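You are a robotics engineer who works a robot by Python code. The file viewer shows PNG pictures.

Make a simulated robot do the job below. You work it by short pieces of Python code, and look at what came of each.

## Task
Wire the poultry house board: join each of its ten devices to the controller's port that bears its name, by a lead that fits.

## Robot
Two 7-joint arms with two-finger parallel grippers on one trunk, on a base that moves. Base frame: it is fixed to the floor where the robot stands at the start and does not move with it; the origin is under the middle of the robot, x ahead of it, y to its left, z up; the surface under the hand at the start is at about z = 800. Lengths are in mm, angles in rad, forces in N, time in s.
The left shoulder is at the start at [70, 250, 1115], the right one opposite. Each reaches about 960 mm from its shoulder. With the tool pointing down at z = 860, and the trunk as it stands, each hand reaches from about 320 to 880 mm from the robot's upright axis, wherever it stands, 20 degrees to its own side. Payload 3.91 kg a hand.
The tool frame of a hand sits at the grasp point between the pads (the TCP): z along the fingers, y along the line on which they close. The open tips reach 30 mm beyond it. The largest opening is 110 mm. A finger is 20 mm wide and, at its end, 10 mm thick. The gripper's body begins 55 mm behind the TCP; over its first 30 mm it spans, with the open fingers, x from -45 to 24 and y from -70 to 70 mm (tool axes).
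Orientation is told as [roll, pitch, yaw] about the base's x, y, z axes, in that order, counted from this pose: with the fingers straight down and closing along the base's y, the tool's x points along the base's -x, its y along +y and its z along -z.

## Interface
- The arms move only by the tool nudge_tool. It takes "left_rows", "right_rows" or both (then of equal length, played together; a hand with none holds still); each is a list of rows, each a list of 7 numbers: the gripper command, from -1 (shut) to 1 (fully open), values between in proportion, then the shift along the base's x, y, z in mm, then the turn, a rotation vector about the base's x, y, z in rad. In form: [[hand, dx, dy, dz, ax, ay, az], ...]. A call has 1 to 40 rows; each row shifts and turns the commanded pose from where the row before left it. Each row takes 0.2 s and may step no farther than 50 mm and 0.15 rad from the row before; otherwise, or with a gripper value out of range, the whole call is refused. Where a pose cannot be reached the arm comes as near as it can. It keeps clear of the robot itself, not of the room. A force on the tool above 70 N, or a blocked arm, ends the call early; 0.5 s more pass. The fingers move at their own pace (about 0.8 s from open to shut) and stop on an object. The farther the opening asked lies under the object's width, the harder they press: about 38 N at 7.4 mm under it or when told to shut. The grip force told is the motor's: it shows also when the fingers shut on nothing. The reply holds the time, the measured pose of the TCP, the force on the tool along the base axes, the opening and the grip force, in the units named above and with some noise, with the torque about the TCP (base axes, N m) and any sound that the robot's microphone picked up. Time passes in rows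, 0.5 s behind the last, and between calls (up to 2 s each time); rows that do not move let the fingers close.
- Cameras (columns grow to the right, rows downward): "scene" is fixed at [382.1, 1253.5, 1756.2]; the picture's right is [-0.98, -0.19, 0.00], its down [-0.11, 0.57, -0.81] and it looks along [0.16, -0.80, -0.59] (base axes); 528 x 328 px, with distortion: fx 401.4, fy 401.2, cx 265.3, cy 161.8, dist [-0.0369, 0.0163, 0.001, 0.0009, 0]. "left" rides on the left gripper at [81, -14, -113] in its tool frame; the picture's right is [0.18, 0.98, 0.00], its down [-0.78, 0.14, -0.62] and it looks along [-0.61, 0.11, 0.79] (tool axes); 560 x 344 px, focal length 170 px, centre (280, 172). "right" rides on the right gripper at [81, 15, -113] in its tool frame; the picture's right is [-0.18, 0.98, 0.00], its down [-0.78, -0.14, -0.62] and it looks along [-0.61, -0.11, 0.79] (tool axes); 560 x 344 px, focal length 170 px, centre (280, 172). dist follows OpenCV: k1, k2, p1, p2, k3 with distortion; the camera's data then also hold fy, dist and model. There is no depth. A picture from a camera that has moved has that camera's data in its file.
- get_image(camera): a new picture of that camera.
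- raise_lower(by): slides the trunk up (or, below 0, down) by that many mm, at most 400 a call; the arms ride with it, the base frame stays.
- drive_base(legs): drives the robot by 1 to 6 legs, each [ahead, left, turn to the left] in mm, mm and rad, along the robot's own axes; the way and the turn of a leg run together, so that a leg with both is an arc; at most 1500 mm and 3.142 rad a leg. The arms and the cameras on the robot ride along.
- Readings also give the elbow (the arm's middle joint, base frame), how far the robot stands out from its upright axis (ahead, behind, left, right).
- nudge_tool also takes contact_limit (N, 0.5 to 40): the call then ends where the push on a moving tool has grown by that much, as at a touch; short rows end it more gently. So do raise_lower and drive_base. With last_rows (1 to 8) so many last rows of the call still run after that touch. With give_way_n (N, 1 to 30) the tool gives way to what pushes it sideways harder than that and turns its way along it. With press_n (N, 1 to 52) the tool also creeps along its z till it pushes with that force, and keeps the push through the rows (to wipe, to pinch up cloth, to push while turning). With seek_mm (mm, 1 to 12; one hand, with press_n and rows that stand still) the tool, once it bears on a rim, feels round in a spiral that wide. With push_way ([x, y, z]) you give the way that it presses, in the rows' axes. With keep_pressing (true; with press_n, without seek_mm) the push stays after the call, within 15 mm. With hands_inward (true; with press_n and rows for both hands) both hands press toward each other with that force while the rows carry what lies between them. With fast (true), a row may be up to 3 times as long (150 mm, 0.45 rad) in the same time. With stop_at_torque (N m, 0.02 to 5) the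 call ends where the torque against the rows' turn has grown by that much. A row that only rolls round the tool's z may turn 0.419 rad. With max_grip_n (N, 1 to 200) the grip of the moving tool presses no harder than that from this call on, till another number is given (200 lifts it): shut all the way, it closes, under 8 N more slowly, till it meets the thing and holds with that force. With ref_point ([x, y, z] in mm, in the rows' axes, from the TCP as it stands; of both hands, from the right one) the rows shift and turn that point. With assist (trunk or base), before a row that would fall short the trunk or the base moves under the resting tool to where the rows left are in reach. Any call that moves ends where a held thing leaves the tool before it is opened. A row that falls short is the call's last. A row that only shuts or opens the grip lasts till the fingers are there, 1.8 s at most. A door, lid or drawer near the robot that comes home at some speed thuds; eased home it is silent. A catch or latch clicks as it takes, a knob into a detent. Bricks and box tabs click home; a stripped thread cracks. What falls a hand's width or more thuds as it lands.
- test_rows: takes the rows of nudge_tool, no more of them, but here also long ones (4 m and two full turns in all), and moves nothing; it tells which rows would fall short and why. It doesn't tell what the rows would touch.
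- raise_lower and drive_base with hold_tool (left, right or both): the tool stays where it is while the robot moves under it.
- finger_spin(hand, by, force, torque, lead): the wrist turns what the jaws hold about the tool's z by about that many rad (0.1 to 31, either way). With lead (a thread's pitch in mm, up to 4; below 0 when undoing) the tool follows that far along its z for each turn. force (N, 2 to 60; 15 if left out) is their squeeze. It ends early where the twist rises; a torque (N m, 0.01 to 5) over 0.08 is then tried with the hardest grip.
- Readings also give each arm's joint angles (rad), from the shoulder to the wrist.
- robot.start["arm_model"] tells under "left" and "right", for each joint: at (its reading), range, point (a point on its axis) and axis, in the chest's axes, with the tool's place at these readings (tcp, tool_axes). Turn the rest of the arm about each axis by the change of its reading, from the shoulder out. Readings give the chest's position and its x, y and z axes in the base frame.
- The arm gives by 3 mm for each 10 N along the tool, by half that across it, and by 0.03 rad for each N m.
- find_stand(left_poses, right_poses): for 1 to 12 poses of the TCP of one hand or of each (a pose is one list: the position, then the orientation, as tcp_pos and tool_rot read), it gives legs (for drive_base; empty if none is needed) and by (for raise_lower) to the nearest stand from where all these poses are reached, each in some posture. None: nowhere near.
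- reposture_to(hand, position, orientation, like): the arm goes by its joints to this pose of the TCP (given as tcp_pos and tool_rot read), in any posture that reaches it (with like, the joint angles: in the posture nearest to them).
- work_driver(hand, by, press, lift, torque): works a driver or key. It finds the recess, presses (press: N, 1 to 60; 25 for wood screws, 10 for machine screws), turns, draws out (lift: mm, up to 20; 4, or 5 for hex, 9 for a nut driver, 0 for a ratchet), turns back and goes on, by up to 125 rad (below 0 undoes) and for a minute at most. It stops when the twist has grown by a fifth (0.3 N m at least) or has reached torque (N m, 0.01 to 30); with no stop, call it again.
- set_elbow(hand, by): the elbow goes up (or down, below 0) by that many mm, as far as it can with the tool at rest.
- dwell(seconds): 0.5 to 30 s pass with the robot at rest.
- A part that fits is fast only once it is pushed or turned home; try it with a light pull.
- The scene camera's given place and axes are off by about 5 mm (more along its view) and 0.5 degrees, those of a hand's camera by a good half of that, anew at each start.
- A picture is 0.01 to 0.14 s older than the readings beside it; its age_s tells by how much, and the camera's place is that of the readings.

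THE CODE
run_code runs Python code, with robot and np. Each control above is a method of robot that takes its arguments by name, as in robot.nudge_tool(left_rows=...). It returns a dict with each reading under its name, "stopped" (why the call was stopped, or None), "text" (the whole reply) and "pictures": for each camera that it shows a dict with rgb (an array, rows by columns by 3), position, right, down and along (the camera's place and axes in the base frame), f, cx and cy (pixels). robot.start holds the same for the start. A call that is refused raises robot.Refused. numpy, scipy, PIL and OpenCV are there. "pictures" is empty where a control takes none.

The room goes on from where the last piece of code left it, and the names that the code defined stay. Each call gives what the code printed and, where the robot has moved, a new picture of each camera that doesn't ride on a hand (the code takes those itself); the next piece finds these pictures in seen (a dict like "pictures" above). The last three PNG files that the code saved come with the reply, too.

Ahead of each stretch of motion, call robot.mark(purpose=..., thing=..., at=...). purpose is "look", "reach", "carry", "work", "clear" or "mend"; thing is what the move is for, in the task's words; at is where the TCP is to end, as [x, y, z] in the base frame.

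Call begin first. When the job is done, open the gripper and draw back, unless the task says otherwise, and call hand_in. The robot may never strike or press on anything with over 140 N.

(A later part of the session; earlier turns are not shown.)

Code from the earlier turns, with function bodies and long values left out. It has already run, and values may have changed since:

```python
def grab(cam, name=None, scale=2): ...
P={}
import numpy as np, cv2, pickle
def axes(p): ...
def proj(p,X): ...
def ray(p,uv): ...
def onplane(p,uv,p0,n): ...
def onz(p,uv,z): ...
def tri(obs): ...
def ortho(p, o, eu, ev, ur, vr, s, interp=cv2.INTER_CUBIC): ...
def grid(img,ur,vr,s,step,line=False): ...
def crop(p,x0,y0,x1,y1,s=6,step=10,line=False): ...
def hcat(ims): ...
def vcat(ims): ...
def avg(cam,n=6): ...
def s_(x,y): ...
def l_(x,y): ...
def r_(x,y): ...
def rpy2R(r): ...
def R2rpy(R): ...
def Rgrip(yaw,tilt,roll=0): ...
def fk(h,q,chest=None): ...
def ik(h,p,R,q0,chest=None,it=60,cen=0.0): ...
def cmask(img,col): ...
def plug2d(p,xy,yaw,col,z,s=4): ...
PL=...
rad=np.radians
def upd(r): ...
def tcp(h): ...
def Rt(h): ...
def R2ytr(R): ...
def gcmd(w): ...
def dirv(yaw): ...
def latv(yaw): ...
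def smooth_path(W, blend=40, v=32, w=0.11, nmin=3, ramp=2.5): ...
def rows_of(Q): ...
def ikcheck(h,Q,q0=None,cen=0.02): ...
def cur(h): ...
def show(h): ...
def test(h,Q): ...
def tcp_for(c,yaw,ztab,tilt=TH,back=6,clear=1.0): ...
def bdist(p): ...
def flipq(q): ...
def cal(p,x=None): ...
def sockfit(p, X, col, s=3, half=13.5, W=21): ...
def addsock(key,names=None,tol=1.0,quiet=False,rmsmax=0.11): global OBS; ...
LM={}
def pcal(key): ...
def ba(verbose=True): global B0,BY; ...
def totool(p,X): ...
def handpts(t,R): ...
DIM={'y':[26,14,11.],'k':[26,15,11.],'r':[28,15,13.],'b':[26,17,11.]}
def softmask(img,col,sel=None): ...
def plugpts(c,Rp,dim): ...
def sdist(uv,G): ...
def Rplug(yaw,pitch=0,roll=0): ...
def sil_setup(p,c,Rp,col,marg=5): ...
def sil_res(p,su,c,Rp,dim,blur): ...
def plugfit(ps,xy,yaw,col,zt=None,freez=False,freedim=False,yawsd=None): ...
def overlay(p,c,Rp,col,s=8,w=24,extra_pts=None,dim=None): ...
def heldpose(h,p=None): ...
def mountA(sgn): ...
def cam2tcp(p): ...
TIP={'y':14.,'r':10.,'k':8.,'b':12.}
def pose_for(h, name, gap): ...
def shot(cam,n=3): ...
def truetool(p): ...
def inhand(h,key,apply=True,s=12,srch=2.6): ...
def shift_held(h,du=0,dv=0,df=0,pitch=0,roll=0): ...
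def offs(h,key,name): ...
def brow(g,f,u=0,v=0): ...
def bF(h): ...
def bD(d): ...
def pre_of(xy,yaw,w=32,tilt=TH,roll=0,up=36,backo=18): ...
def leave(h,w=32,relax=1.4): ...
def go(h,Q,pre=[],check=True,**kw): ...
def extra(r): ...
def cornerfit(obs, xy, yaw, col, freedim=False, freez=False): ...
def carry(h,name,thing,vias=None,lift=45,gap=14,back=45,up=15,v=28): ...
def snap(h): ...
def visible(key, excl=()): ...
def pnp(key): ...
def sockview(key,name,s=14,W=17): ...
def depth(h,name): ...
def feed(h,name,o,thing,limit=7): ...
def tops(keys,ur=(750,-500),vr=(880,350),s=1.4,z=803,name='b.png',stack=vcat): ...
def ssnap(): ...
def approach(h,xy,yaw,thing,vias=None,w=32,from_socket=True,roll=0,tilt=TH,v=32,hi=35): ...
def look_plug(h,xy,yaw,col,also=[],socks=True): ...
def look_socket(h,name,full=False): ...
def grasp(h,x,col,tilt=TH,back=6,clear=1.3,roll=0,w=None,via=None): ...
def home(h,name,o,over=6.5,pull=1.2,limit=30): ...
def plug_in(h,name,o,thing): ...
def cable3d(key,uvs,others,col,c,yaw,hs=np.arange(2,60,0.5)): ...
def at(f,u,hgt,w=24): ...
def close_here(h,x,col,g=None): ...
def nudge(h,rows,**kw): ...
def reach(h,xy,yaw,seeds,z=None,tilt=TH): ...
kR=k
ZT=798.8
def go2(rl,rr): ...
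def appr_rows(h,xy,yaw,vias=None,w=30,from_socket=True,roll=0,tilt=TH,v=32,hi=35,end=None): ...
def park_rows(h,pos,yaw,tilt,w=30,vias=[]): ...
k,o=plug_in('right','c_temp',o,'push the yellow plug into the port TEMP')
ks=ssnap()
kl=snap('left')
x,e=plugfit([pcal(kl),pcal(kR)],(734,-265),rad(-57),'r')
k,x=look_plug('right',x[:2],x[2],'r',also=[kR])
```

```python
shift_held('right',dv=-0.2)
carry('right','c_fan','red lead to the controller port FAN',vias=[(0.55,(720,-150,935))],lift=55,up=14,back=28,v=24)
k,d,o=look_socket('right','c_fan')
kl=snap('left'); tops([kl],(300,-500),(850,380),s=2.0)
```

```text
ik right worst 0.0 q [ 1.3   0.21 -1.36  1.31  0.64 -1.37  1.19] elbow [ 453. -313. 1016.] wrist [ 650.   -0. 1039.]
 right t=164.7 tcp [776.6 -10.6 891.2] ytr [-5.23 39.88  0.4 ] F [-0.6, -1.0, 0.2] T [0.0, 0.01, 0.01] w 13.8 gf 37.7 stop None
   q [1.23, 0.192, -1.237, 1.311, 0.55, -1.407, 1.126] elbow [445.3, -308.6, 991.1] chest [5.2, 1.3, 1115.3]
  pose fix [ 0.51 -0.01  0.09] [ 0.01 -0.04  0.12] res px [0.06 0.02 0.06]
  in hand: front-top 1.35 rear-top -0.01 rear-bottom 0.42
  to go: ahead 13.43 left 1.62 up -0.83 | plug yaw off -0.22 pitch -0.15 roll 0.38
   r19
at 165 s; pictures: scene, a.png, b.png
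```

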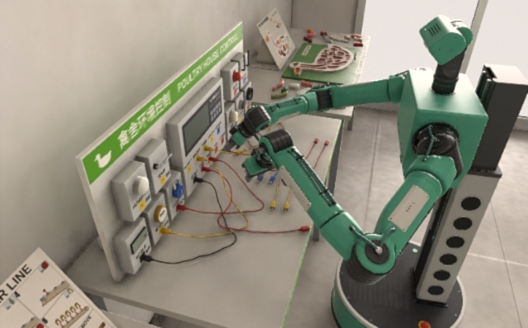

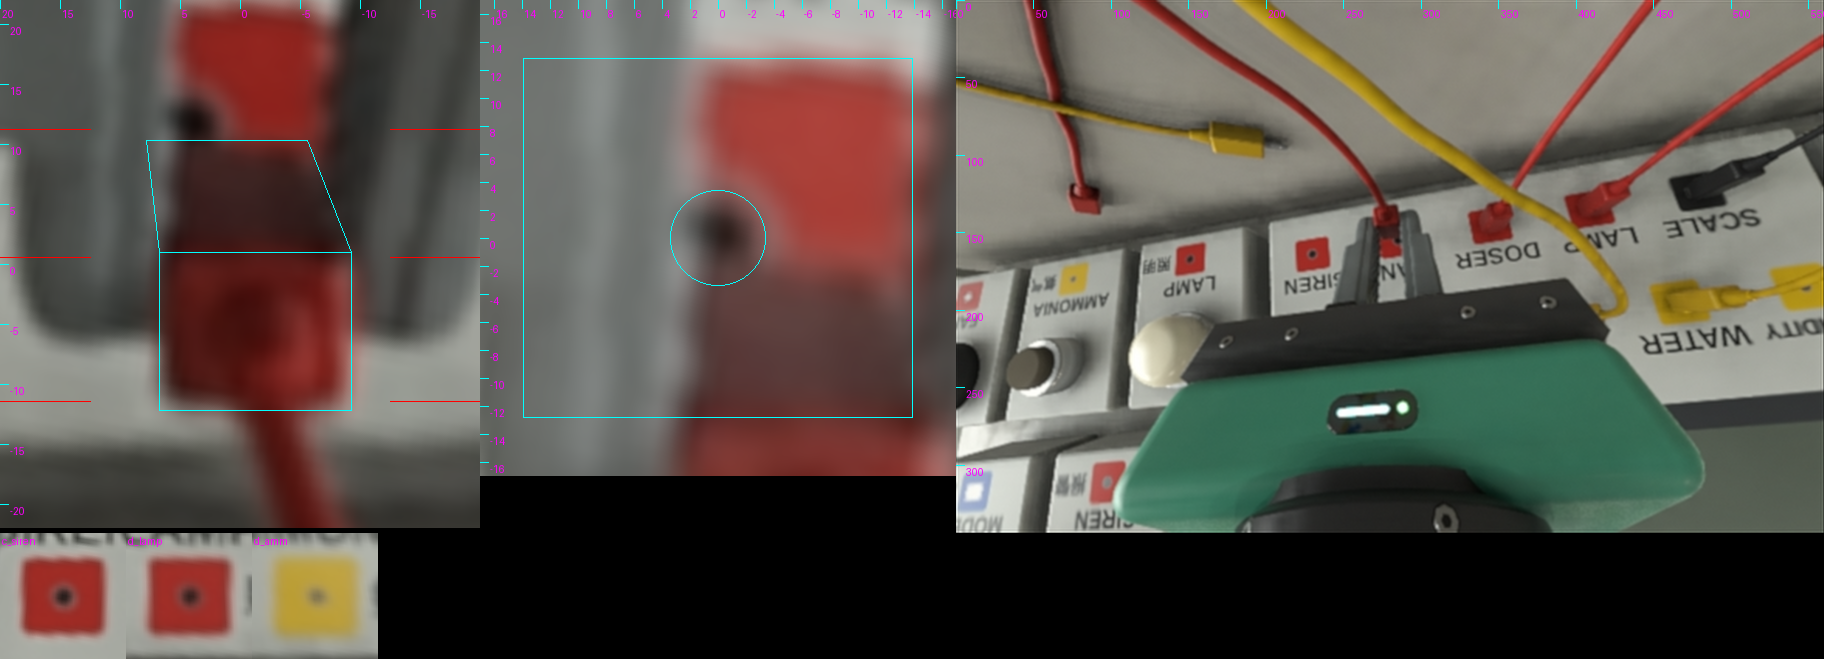

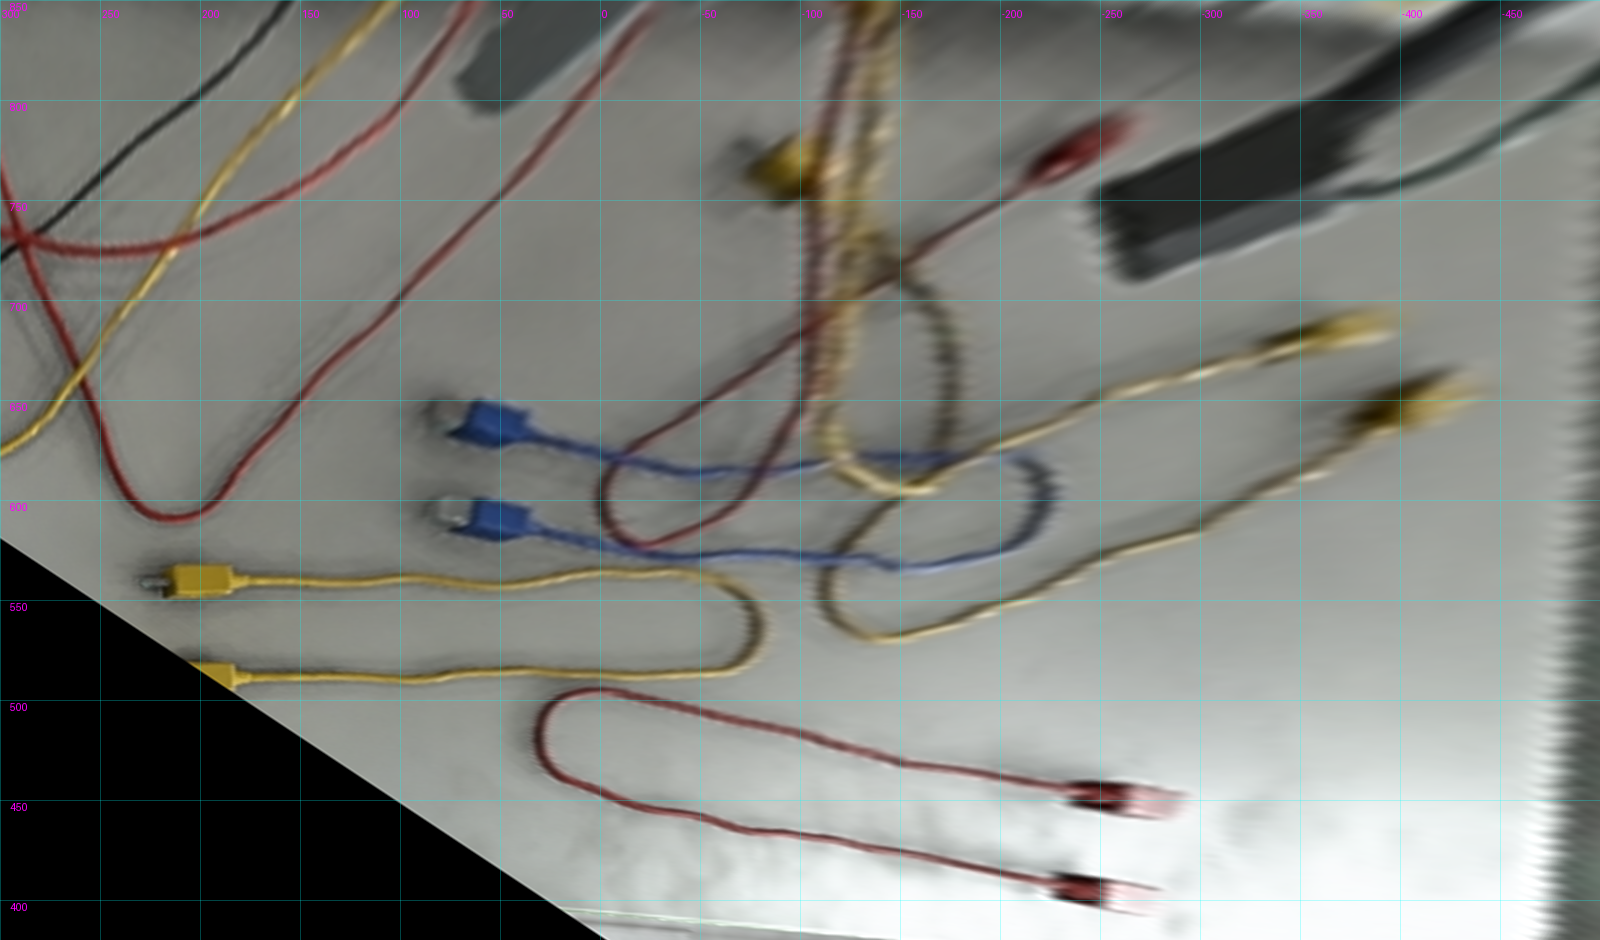

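```python
o[2]-=0.1
k,o=plug_in('right','c_fan',o,'push the red plug into the port FAN')
kl=snap('left'); crop(P[kl],150,30,400,190,6,20).save('a.png')
```

```text
>> stopped in row 13 (right hand): the force on the tool changed by as much as was asked; the commanded pose now lies on the row's line, as far along as the tool got
  moved [19.8   0.91 -1.2 ] F [-0.94  0.42 -0.3 ] w 13.8
   r20 3 sockets  to go: ahead -6.78 left -0.22 up 0.08 | plug yaw off -0.11 pitch -0.30 roll 0.36
   >> heard: snap
  moved [ 5.97 -0.59 -0.1 ] F [ 5.19  1.55 -0.6 ] w 13.8
   r21 3 sockets  to go: ahead -12.35 left 0.21 up 0.40 | plug yaw off -0.18 pitch -0.08 roll 0.29
at 171 s; pictures: scene, a.png
```

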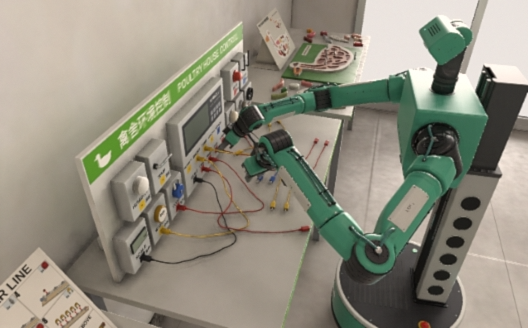

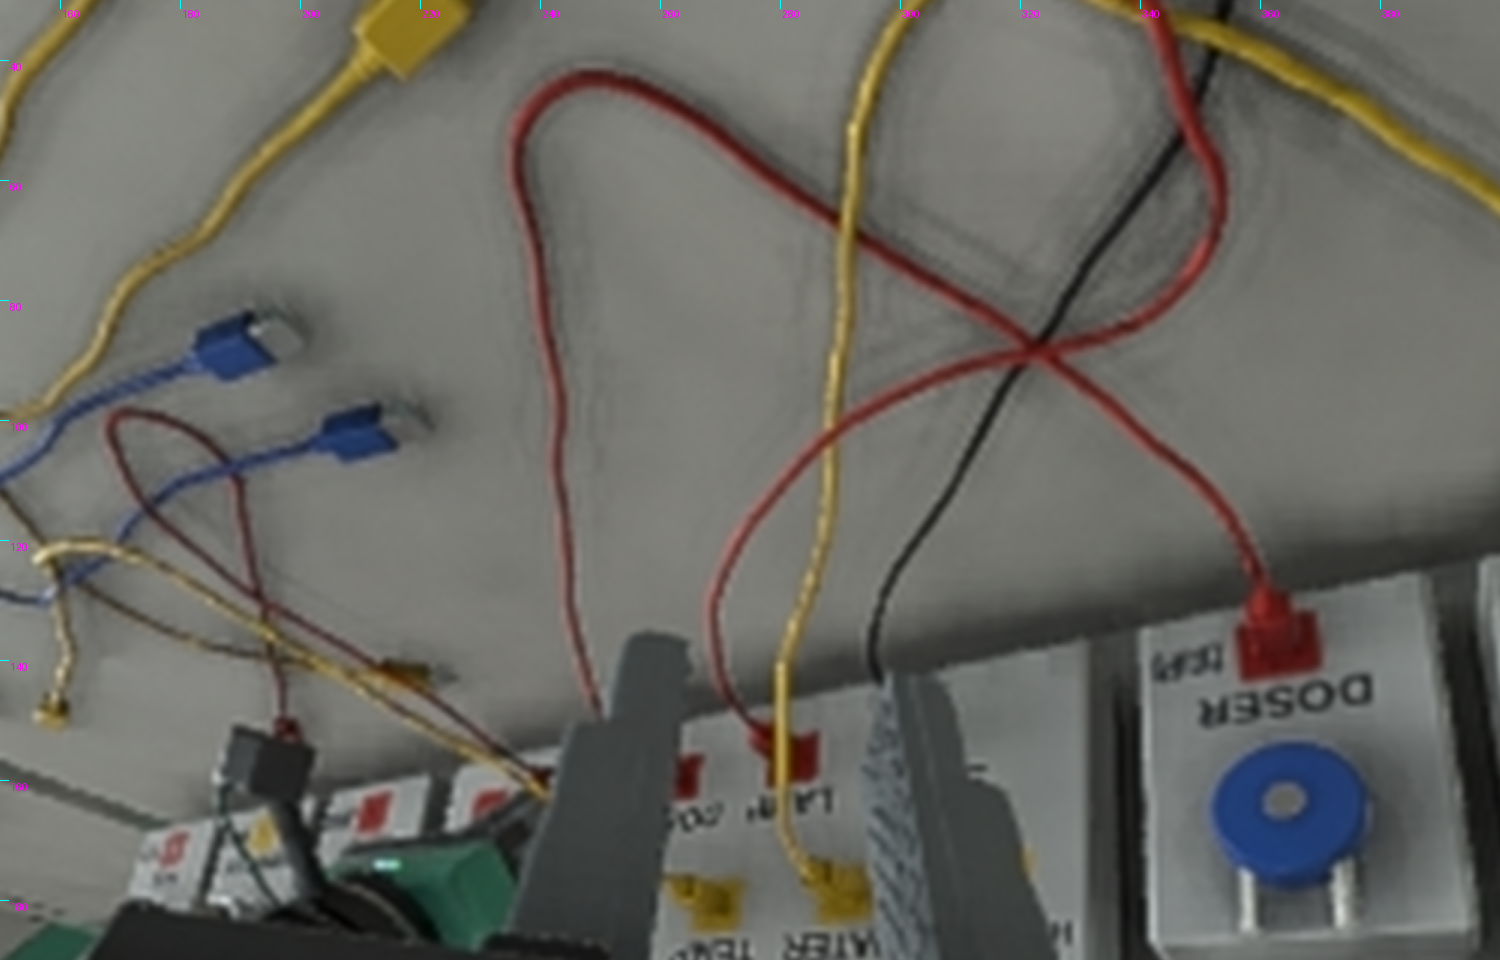

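```python
x,e=plugfit([pcal('r17'),pcal('r18'),pcal(kl)],(680,-364),rad(-70),'y'); print(x[:2],np.degrees(x[2]),e)
overlay(pcal('r17'),np.r_[x[:2],ZT+6],Rplug(x[2]),'y',s=12).save('a.png')
rr,g=appr_rows('right',x[:2],x[2],vias=[(0.4,(700,-150,975))],w=30)
print(robot.test_rows(right_rows=rr)['text'])
```

```text
[ 682.28 -365.75] -72.85379410997874 0.1406184775720087
 ik right worst 0.0 q [ 1.2   0.67 -1.29  1.58  0.65 -1.96  1.99] elbow [ 376. -483. 1003.] wrist [ 632. -215. 1015.]
every row is in reach
at 171 s; pictures: scene, a.png
```

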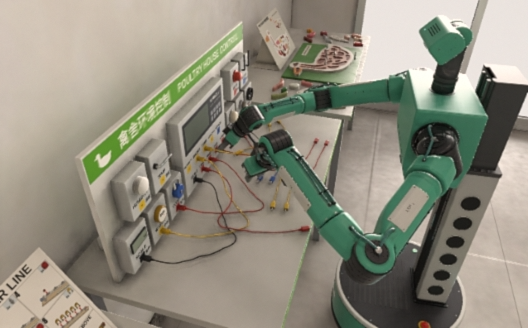

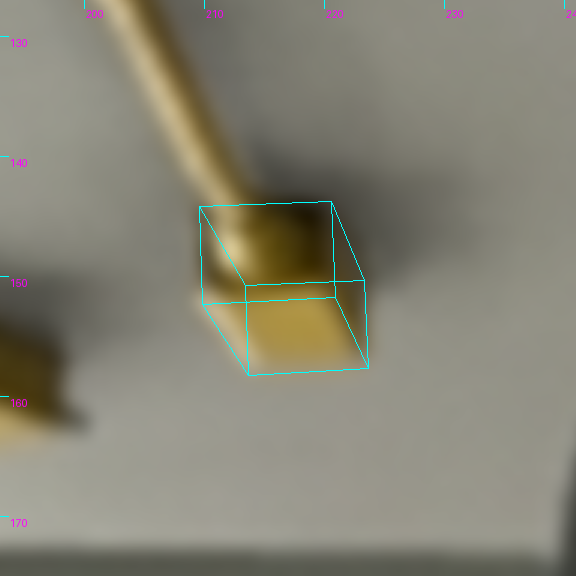

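```python
robot.mark(purpose='reach',thing='yellow lead for AMMONIA, first plug',at=g.tolist())
nudge('right',rr); show('right')
k,x=look_plug('right',x[:2],x[2],'y')
```

```text
right t=174.6 tcp [ 669.3 -333.   862.5] ytr [-72.97  39.99  -0.31] F [1.2, 0.0, -0.1] T [0.02, 0.03, -0.01] w 29.8 gf 0.0 stop None
   q [1.063, 0.628, -1.084, 1.576, 0.492, -2.023, 1.878] elbow [367.7, -470.1, 960.8] chest [4.9, 0.0, 1116.0]
  pose fix [-0.03 -1.26 -0.02] [-0.06 -0.01  0.06] res px [0.03 0.01]
   r22 plug [ 682.45 -361.01] yaw -73.8 rms 0.13
at 175 s; pictures: scene, a.png
```

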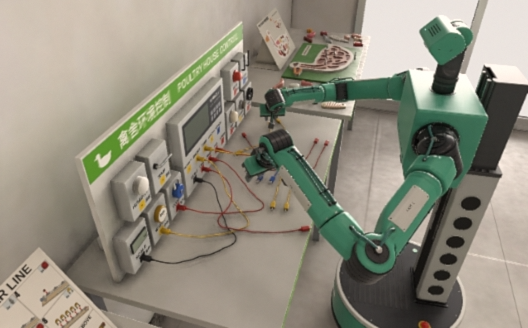

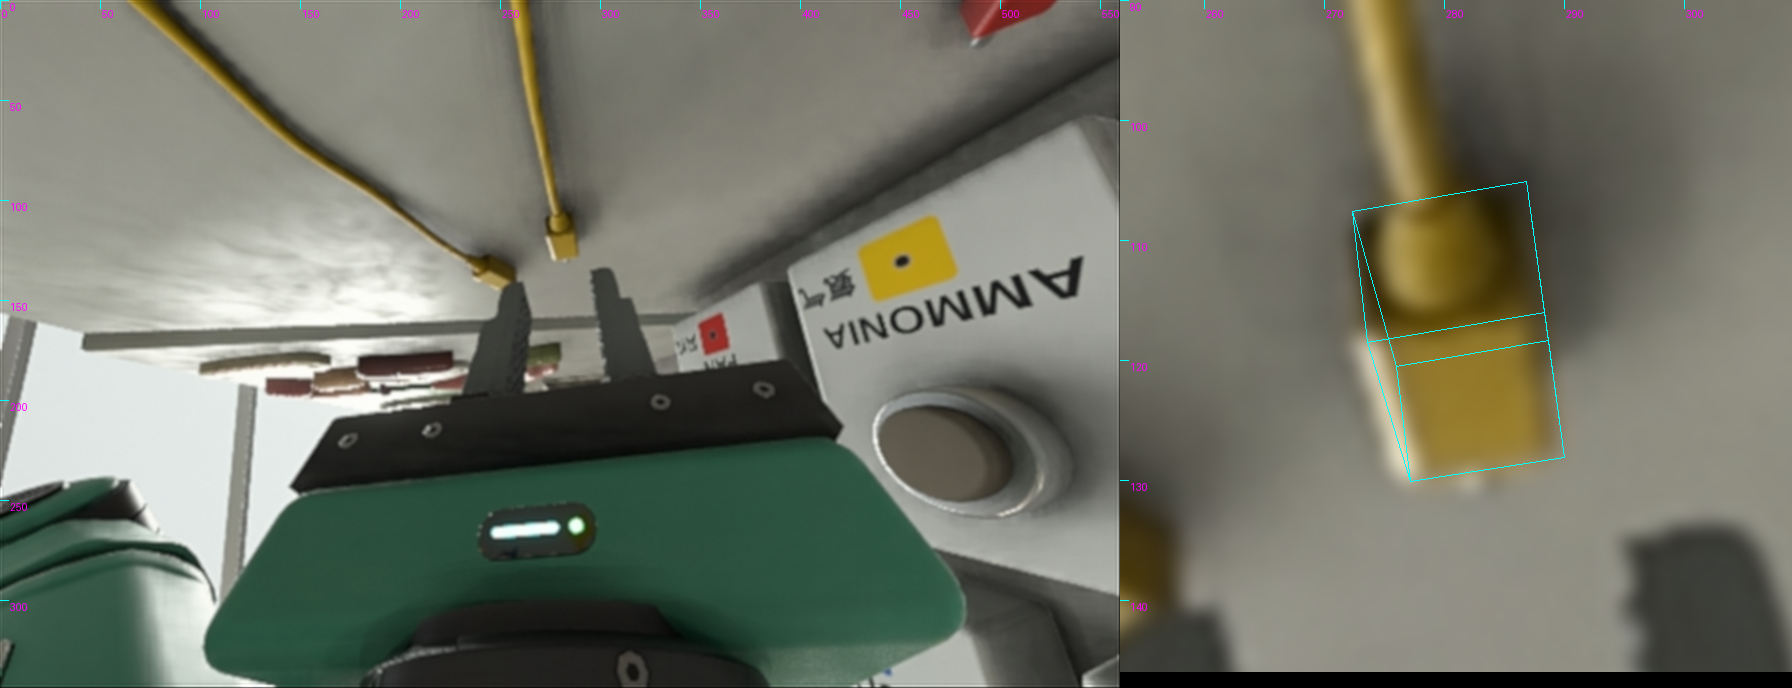

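```python
x[0]-=0.4; x[1]-=0.5; x[2]=rad(-72.5)
k,d=grasp('right',x,'y',back=6.5)
```

```text
right t=176.9 tcp [ 677.7 -342.7  831.3] ytr [-72.5   40.16   0.04] F [0.7, 0.5, -0.7] T [0.0, -0.05, 0.01] w 13.6 gf 37.8 stop None
   q [1.033, 0.634, -1.11, 1.531, 0.473, -1.937, 1.883] elbow [360.6, -470.4, 957.5] chest [4.9, 0.6, 1117.2]
  aimed [ 676.6  -344.22  829.51]
   r23 plug in tool [ 2.5  0.  31.4] lat -0.6
  in hand: front-top -2.76 rear-top -0.44 rear-bottom -0.62
at 177 s; pictures: scene, a.png
```

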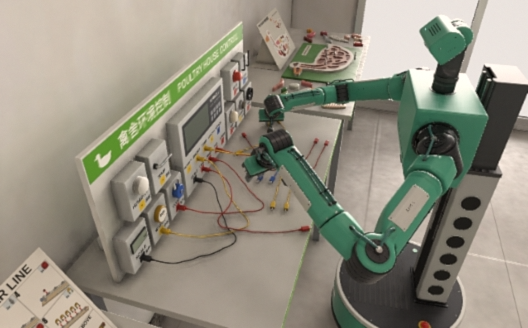

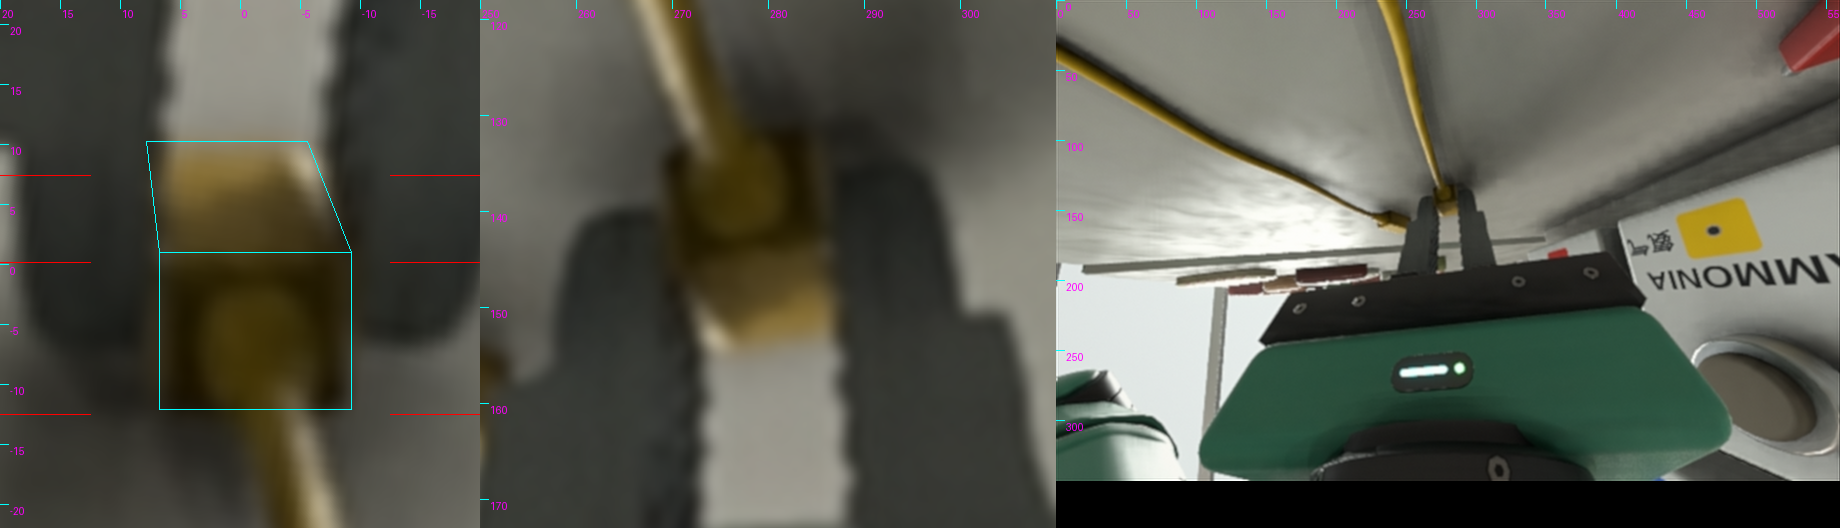

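```python
shift_held('right',dv=-0.5)
carry('right','c_amm','yellow lead to the controller port AMMONIA',vias=[(0.4,(705,-250,935)),(0.8,(730,-90,968))],lift=50,up=4,back=28,v=24)
k,d,o=look_socket('right','c_amm')
kl=snap('left'); tops([kl],(300,-500),(850,380),s=2.0)
```

```text
ik right worst 0.0 q [ 1.45  0.14 -1.41  1.26  0.76 -1.41  1.21] elbow [ 467. -286. 1074.] wrist [ 650.   34. 1110.]
 right t=181.9 tcp [773.4  22.4 961.7] ytr [-4.77 39.82 -0.09] F [-0.3, 0.4, 0.5] T [0.01, 0.0, -0.01] w 13.6 gf 38.2 stop None
   q [1.342, 0.119, -1.223, 1.274, 0.618, -1.497, 1.112] elbow [461.3, -280.2, 1035.7] chest [4.5, 1.0, 1115.5]
  pose fix [-0.64 -0.67 -0.71] [-0.07 -0.08  0.06] res px [0.03 0.06 0.06 0.04 0.04 0.01]
  in hand: front-top -0.45 rear-top 0.06 rear-bottom 0.49
  to go: ahead 16.96 left 1.87 up -0.61 | plug yaw off 0.15 pitch -0.42 roll -0.13
   r24
at 182 s; pictures: scene, a.png, b.png
```

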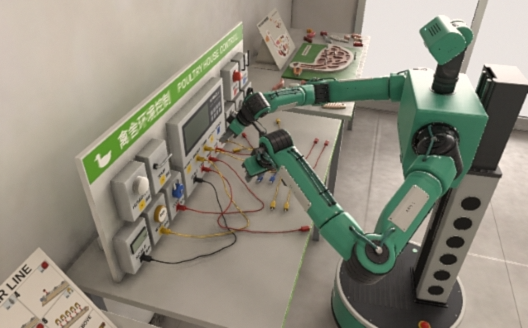

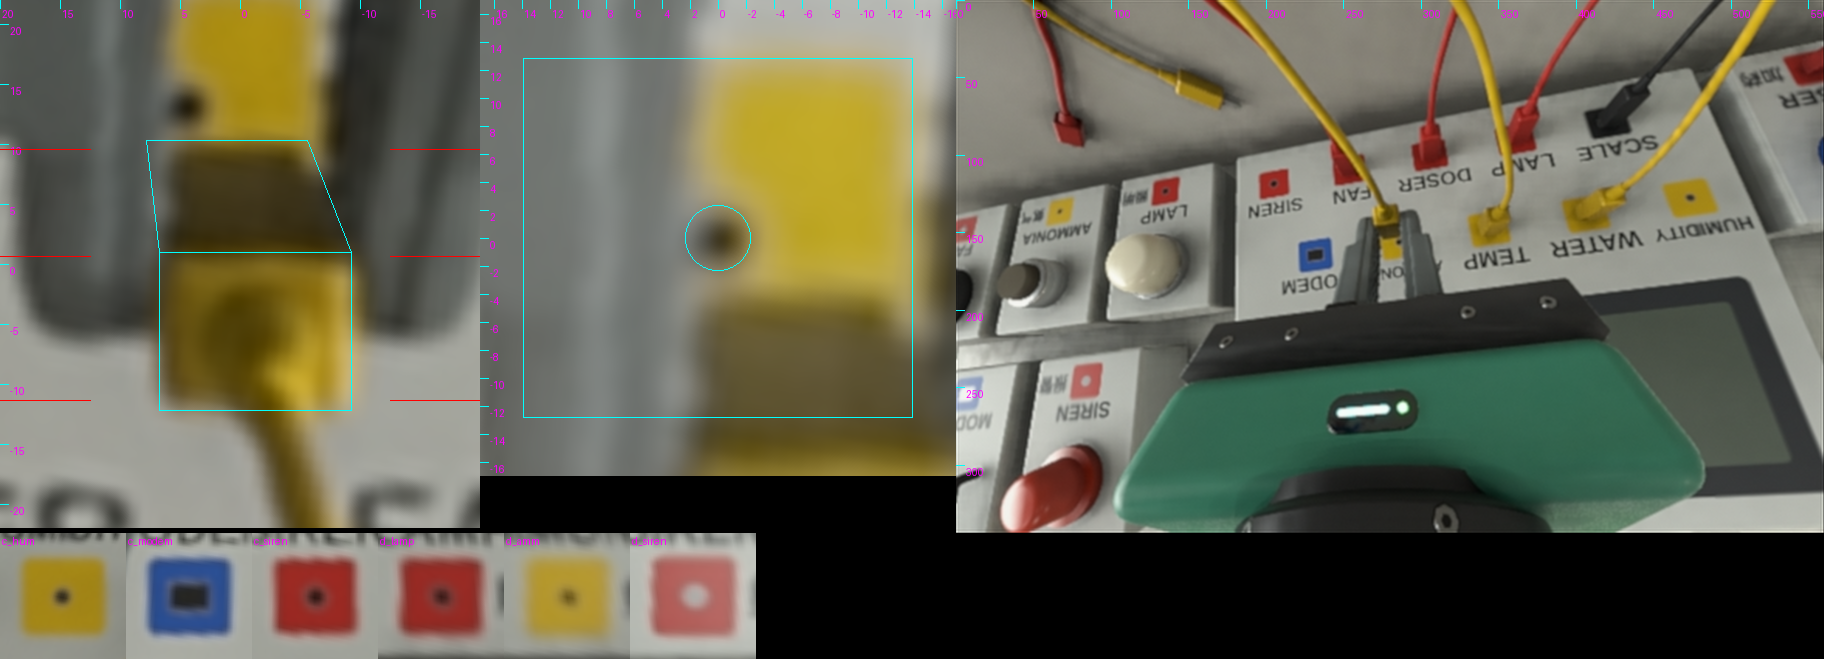

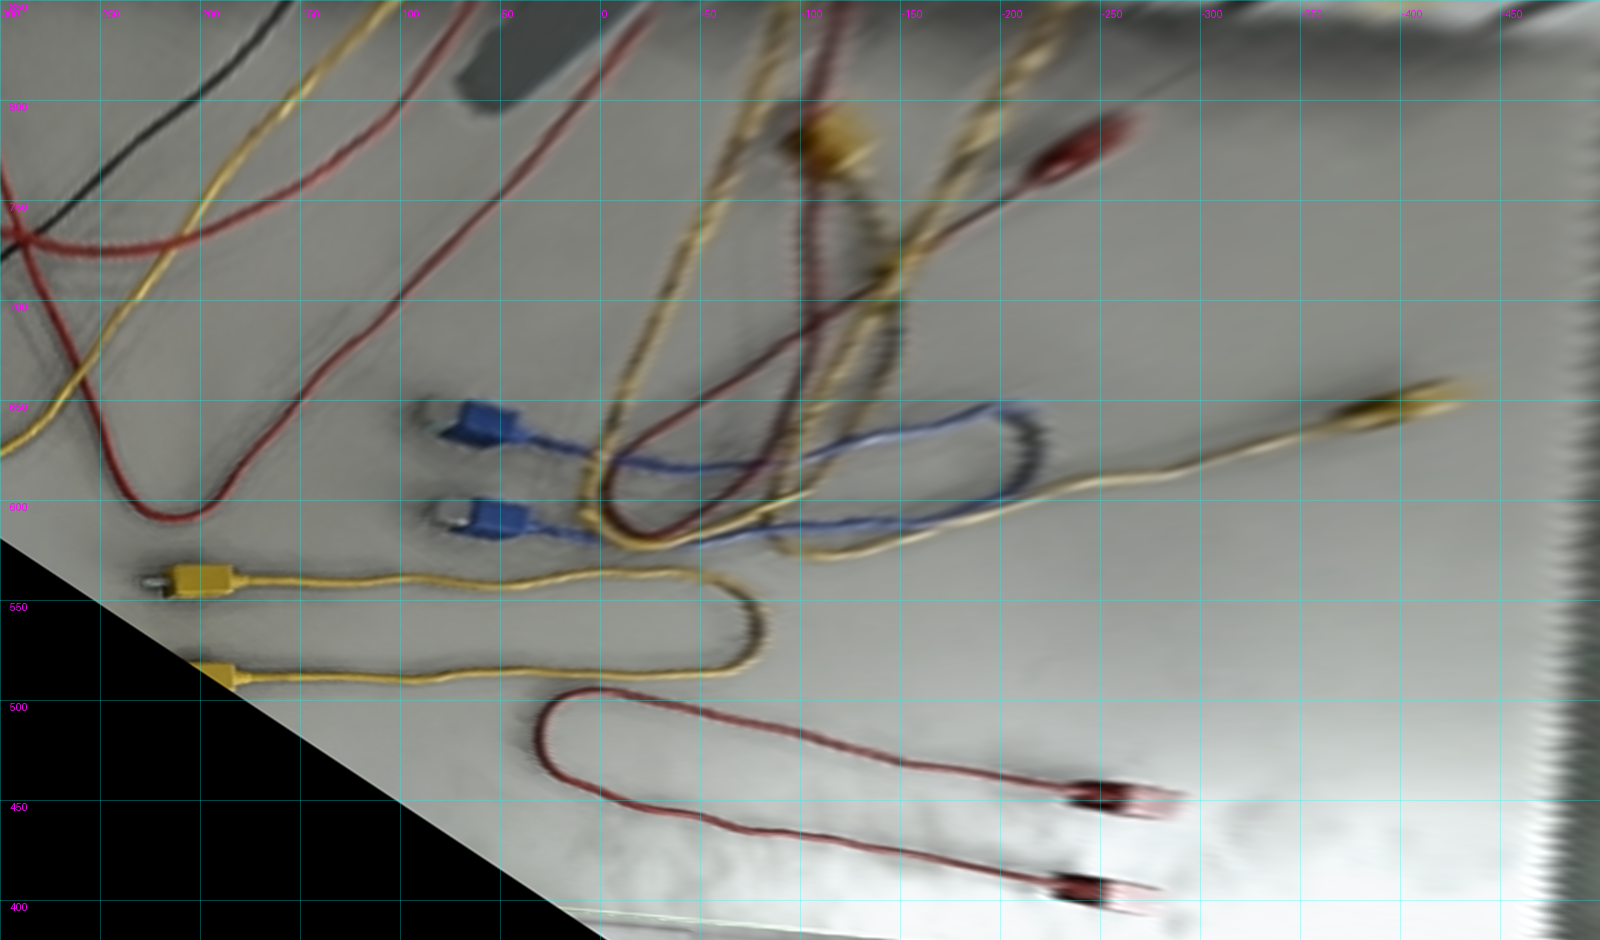

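```python
k,o=plug_in('right','c_amm',o,'push the yellow plug into the port AMMONIA')
kl=snap('left'); P[kl]=shot('left',8); crop(P[kl],110,60,250,170,11,10).save('a.png')
ks=ssnap(); crop(P[ks],215,105,315,215,9,10).save('b.png')
```

```text
>> stopped in row 12 (right hand): the force on the tool changed by as much as was asked; the commanded pose now lies on the row's line, as far along as the tool got
  moved [25.79  3.54 -0.3 ] F [ 0.07 -3.11  0.1 ] w 13.6
   r25 6 sockets  to go: ahead -8.48 left 0.06 up 0.32 | plug yaw off 0.01 pitch -0.47 roll -0.21
   >> heard: snap
  moved [ 5.95 -0.29 -0.6 ] F [-2.23 -3.2  -2.3 ] w 13.6
   r26 6 sockets  to go: ahead -13.48 left -0.03 up 0.34 | plug yaw off -0.10 pitch -0.69 roll -0.23
at 188 s; pictures: scene, a.png, b.png
```

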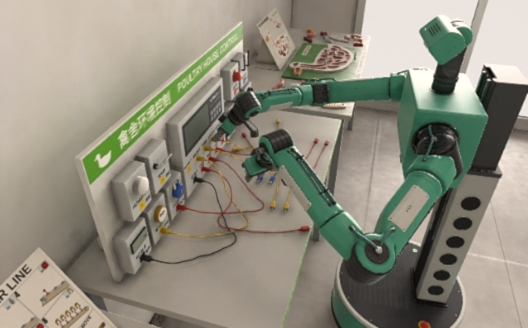

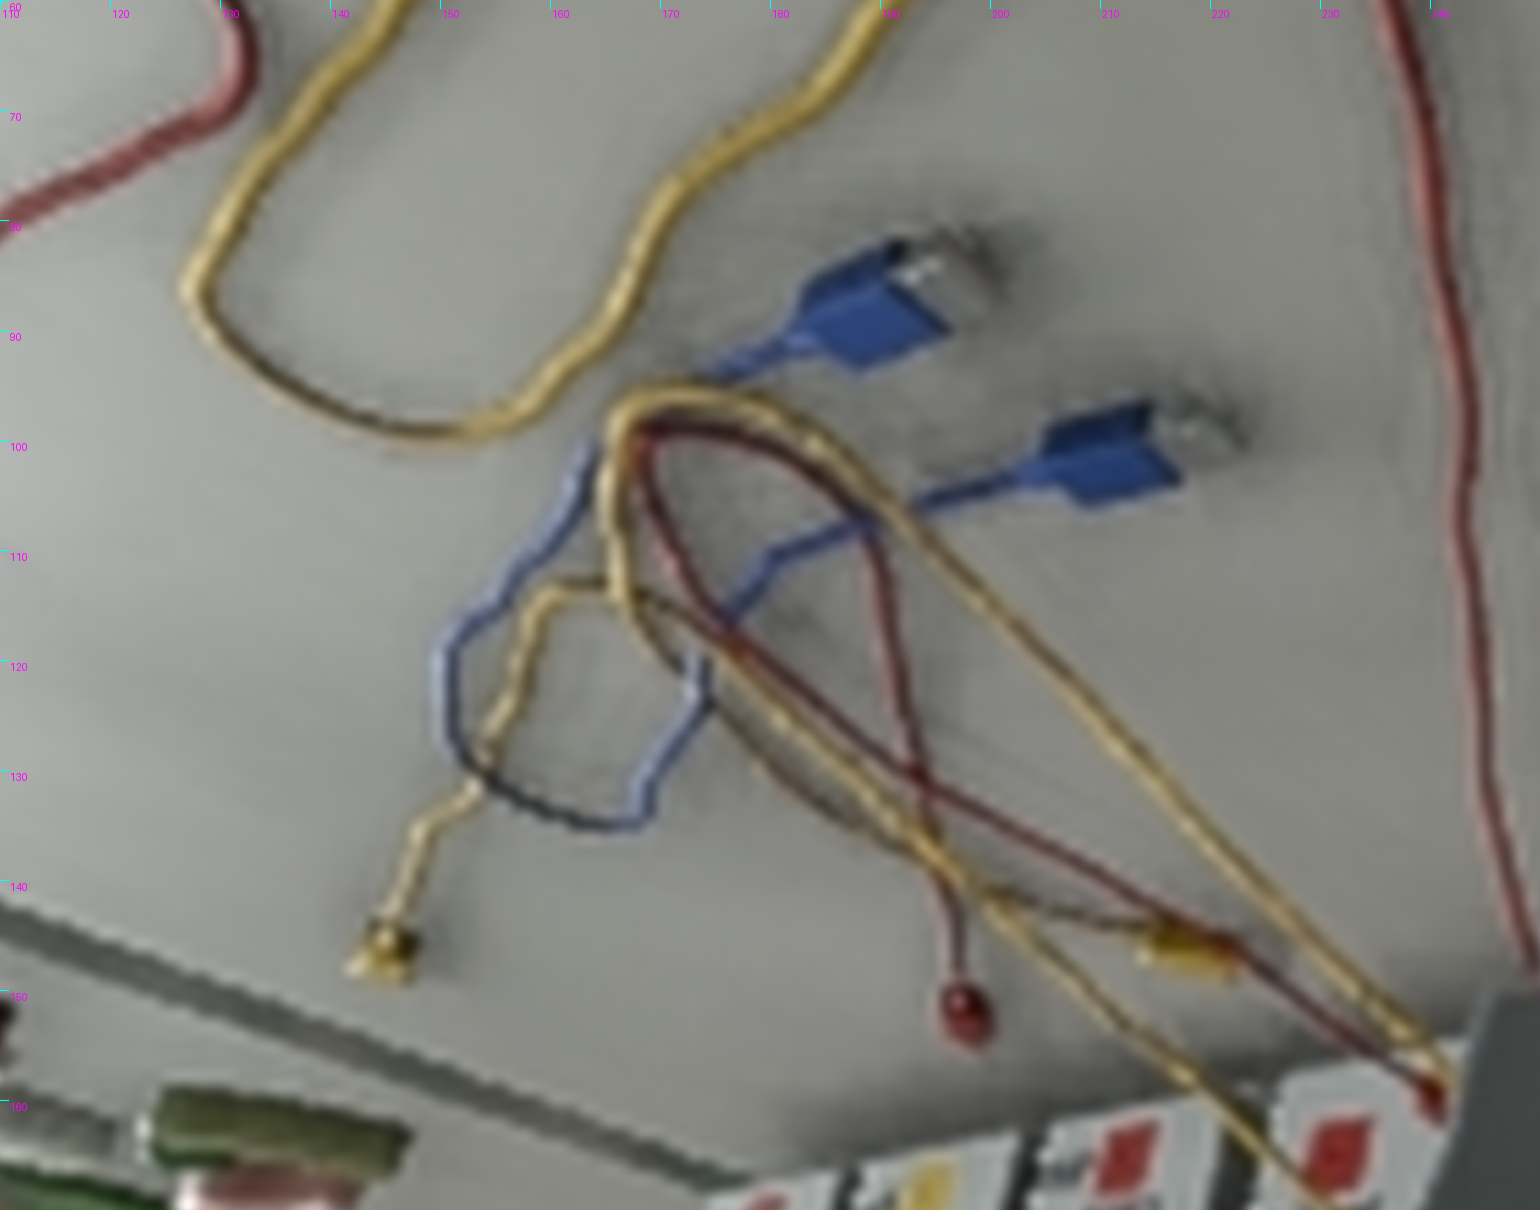

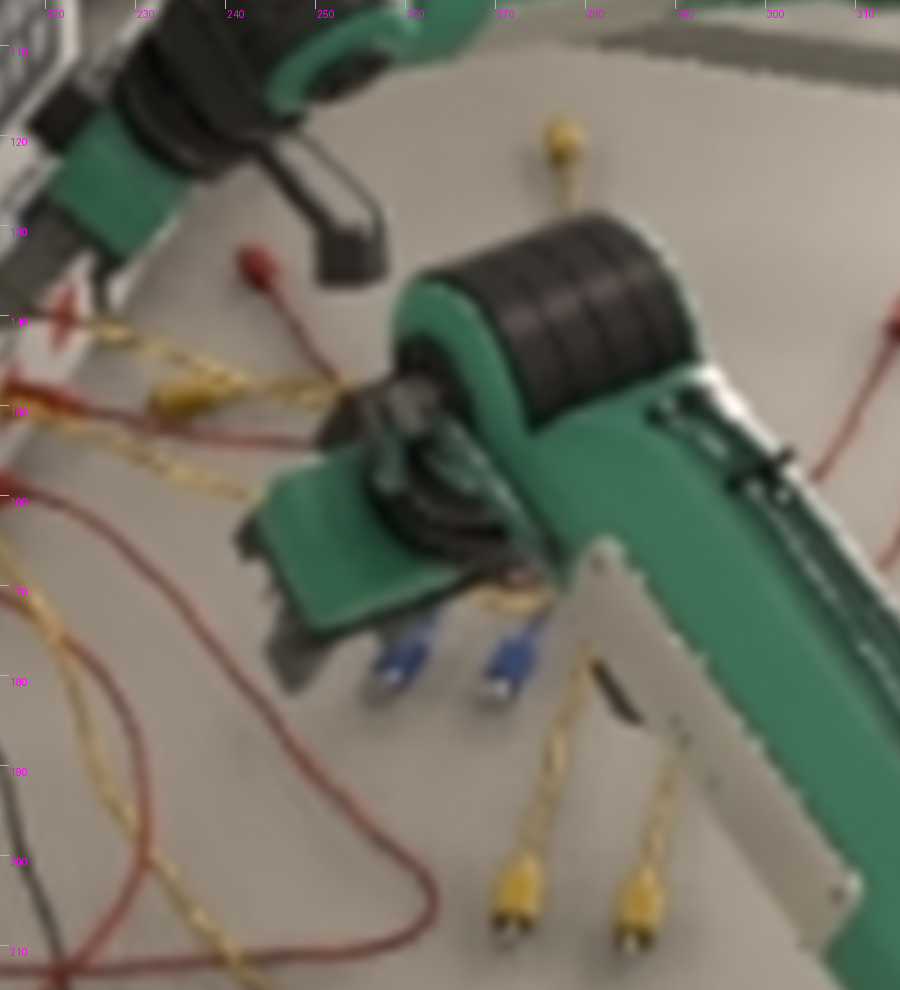

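```python
def tug(h,name,target=4):
    f=bF(h)[0]
    if f<1.5:
        nudge(h,[brow(-1,-(target-f)/3.3)]+[brow(-1,0)]*2); print('  tug',bF(h)); depth(h,name)
tug('right','c_amm')
ims=[]
for nm,keys in [('Bb',['left0','l1','r12','r13']),('Ba',['left0','l1','r12','r13'])]:
    x,e=plugfit([pcal(n) for n in keys],LM[nm][:2],rad(PL[nm][2]),'b',freedim=True); print(nm,x,np.degrees(x[2]),e)
    for n in ['l1','r12']: ims.append(overlay(pcal(n),np.r_[x[:2],ZT+x[6]/2],Rplug(x[2]),'b',dim=x[4:],s=8,w=26))
hcat(ims).save('a.png')
p=pcal('left0'); xb=x
for uv in [(200+(1497/9+40-200),665/9),(40+1492/9,645/9)]: print((onz(p,uv,ZT+10)-np.r_[x[:2],0])@Rplug(x[2]))
```

```text
tug [ 4.41 -1.12 -1.7 ]
   r27 6 sockets  to go: ahead -13.44 left 0.05 up 0.31 | plug yaw off 0.04 pitch -0.34 roll -0.14
Bb [590.28  56.47   1.39 798.8   22.9   13.05  12.75] 79.60232683825313 0.13487276221933178
Ba [636.27  44.21   1.33 798.8   20.66  14.2   13.14] 76.02226999975163 0.1309026134661745
[ 29.57   1.16 808.8 ]
[ 27.3    5.89 808.8 ]
at 189 s; pictures: scene, a.png
```

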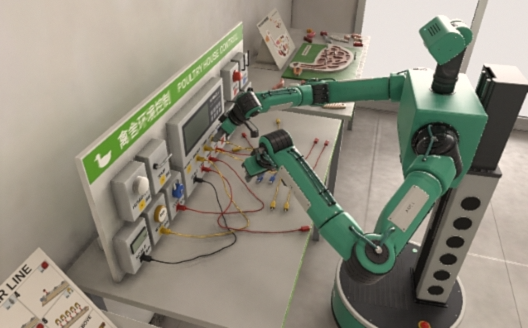

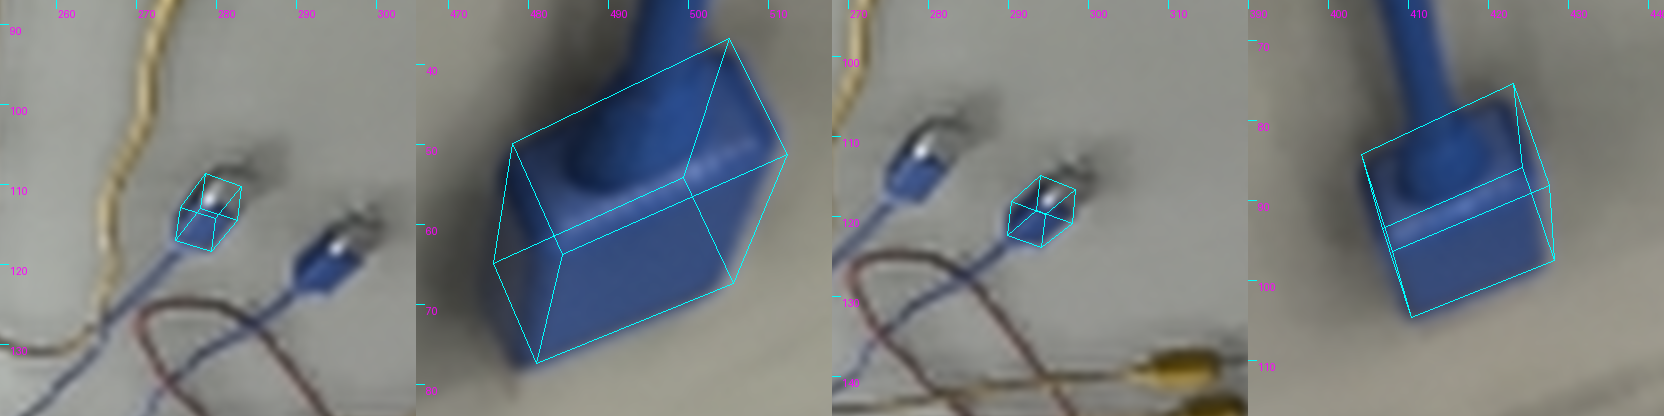

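```python
DIM['b']=[26,15,12.5]; TIP['b']=15.
x,e=plugfit([pcal(kl),pcal(ks)],(590,55),rad(80),'b'); print(x[:2],np.degrees(x[2]),e)
approach('right',(589.5,55),rad(80),'blue lead for MODEM, first plug',vias=[(0.35,(680,5,1015)),(0.8,(590,10,965))],w=30)
k,x=look_plug('right',x[:2],rad(80),'b')
x2,e=plugfit([pcal(k),pcal(kl)],x[:2],x[2],'b',freedim=True); print(x2,np.degrees(x2[2]),e)
```

```text
[589.2  53.2] 79.34519860744273 0.14990938427075218
 ik right worst 0.0 q [ 1.12  0.52 -1.26  1.77  1.38 -1.04 -0.27] elbow [ 395. -430.  968.] wrist [ 558. -100. 1015.]
 right t=192.9 tcp [578.9  19.2 865.8] ytr [79.88 40.11  0.48] F [-0.4, 0.6, 0.5] T [0.02, 0.01, 0.01] w 30.0 gf 0.0 stop None
   q [1.059, 0.501, -1.185, 1.775, 1.339, -1.089, -0.278] elbow [390.4, -428.9, 951.0] chest [3.9, 0.4, 1117.5]
  no sockets seen
   r28 plug [589.71  58.67] yaw 79.6 rms 0.08
[588.98  56.19   1.41 798.8   20.58  13.81  14.25] 80.53108403325314 0.089892069137529
at 193 s; pictures: scene, a.png
```

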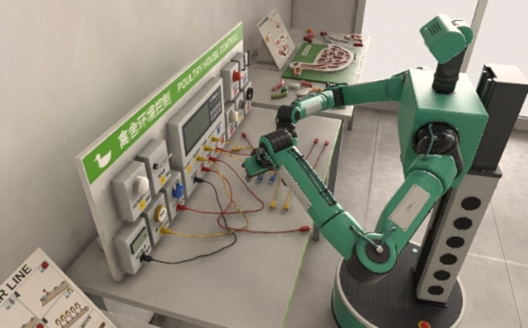

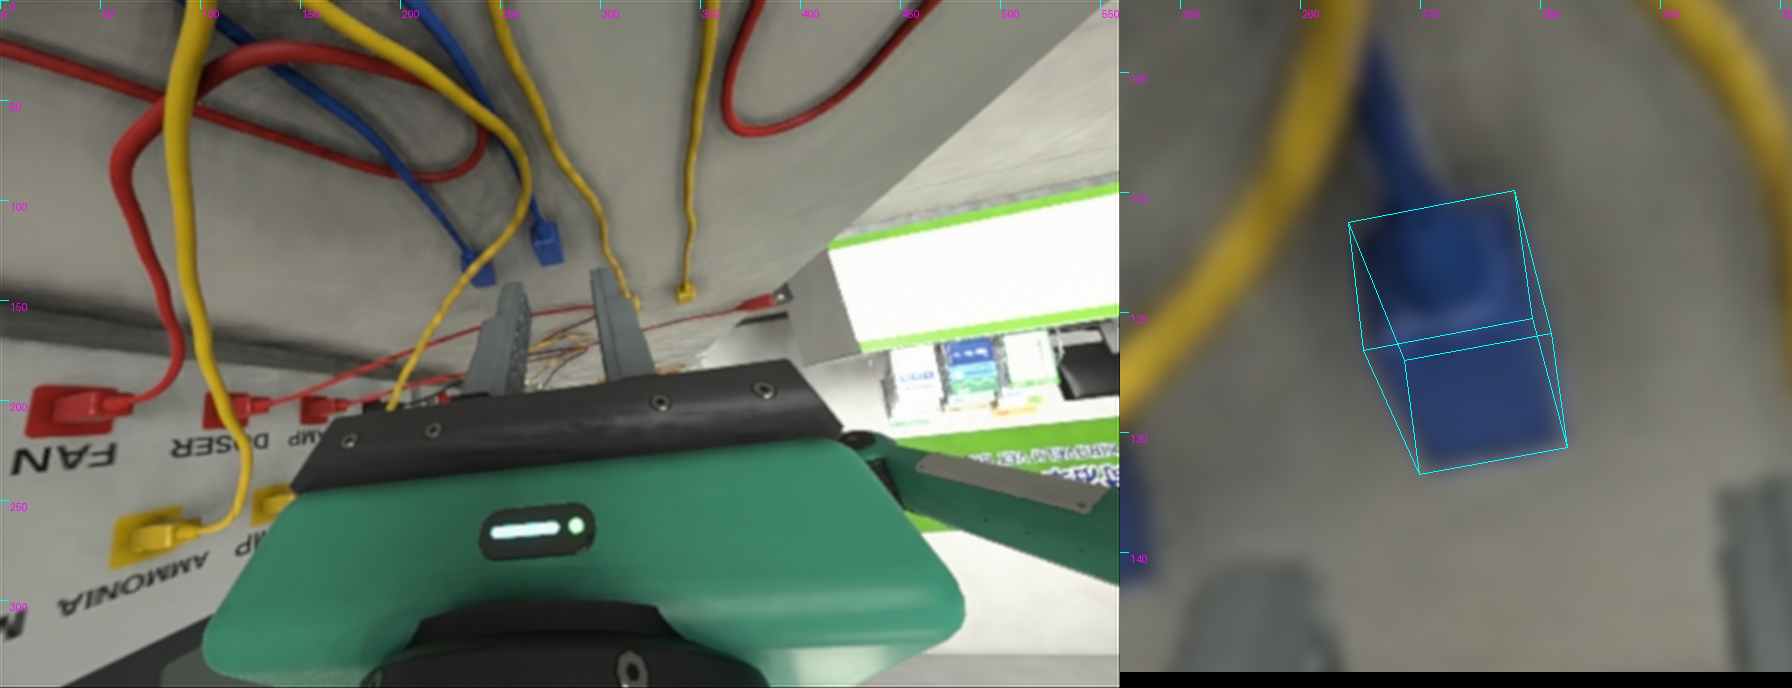

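```python
DIM['b']=[26,14.6,12.]
kl=snap('left'); ks=ssnap()
C=cable3d(k,[(200,27),(235,52),(258,72),(262,95),(252,117),(235,135),(215,162)],[kl,ks],'y',x[:2],x[2],hs=np.arange(2,80,0.5))
x,e=plugfit([pcal(k),pcal(kl)],x[:2],x[2],'b'); print(x[:2],np.degrees(x[2]))
```

```text
(200, 27) f -111.0 u -19.3 h 8.5 score 0.25
(235, 52) f -88.4 u -9.6 h 2.0 score 0.12
(258, 72) f -69.1 u 0.4 h 2.0 score 0.32
(262, 95) f -52.0 u -1.4 h 8.5 score 0.44
(252, 117) f -35.6 u -15.6 h 16.5 score 0.63
(235, 135) f -23.6 u -37.4 h 25.0 score 0.34
(215, 162) f 64.4 u -104.4 h 18.5 score 0.34
[589.64  58.1 ] 80.09165292922997
at 193 s; pictures: none, as the robot has not moved
```

```python
x[1]=57.3; x[0]=589.5
k,d=grasp('right',x,'b',back=6.5,w=26,clear=0.9)
```

```text
right t=195.3 tcp [588.4  40.3 829.9] ytr [80.43 40.17 -0.35] F [0.5, -0.1, -0.8] T [-0.01, -0.03, -0.03] w 13.9 gf 38.3 stop None
   q [1.023, 0.447, -1.213, 1.696, 1.293, -1.04, -0.325] elbow [387.3, -408.2, 930.2] chest [4.0, 0.5, 1117.4]
  aimed [586.38  39.45 829.11]
   r29 plug in tool [ 2.47  0.   30.71] lat 0.9
  in hand: front-top 0.35 rear-top -0.02 rear-bottom 1.17
at 195 s; pictures: scene, a.png
```

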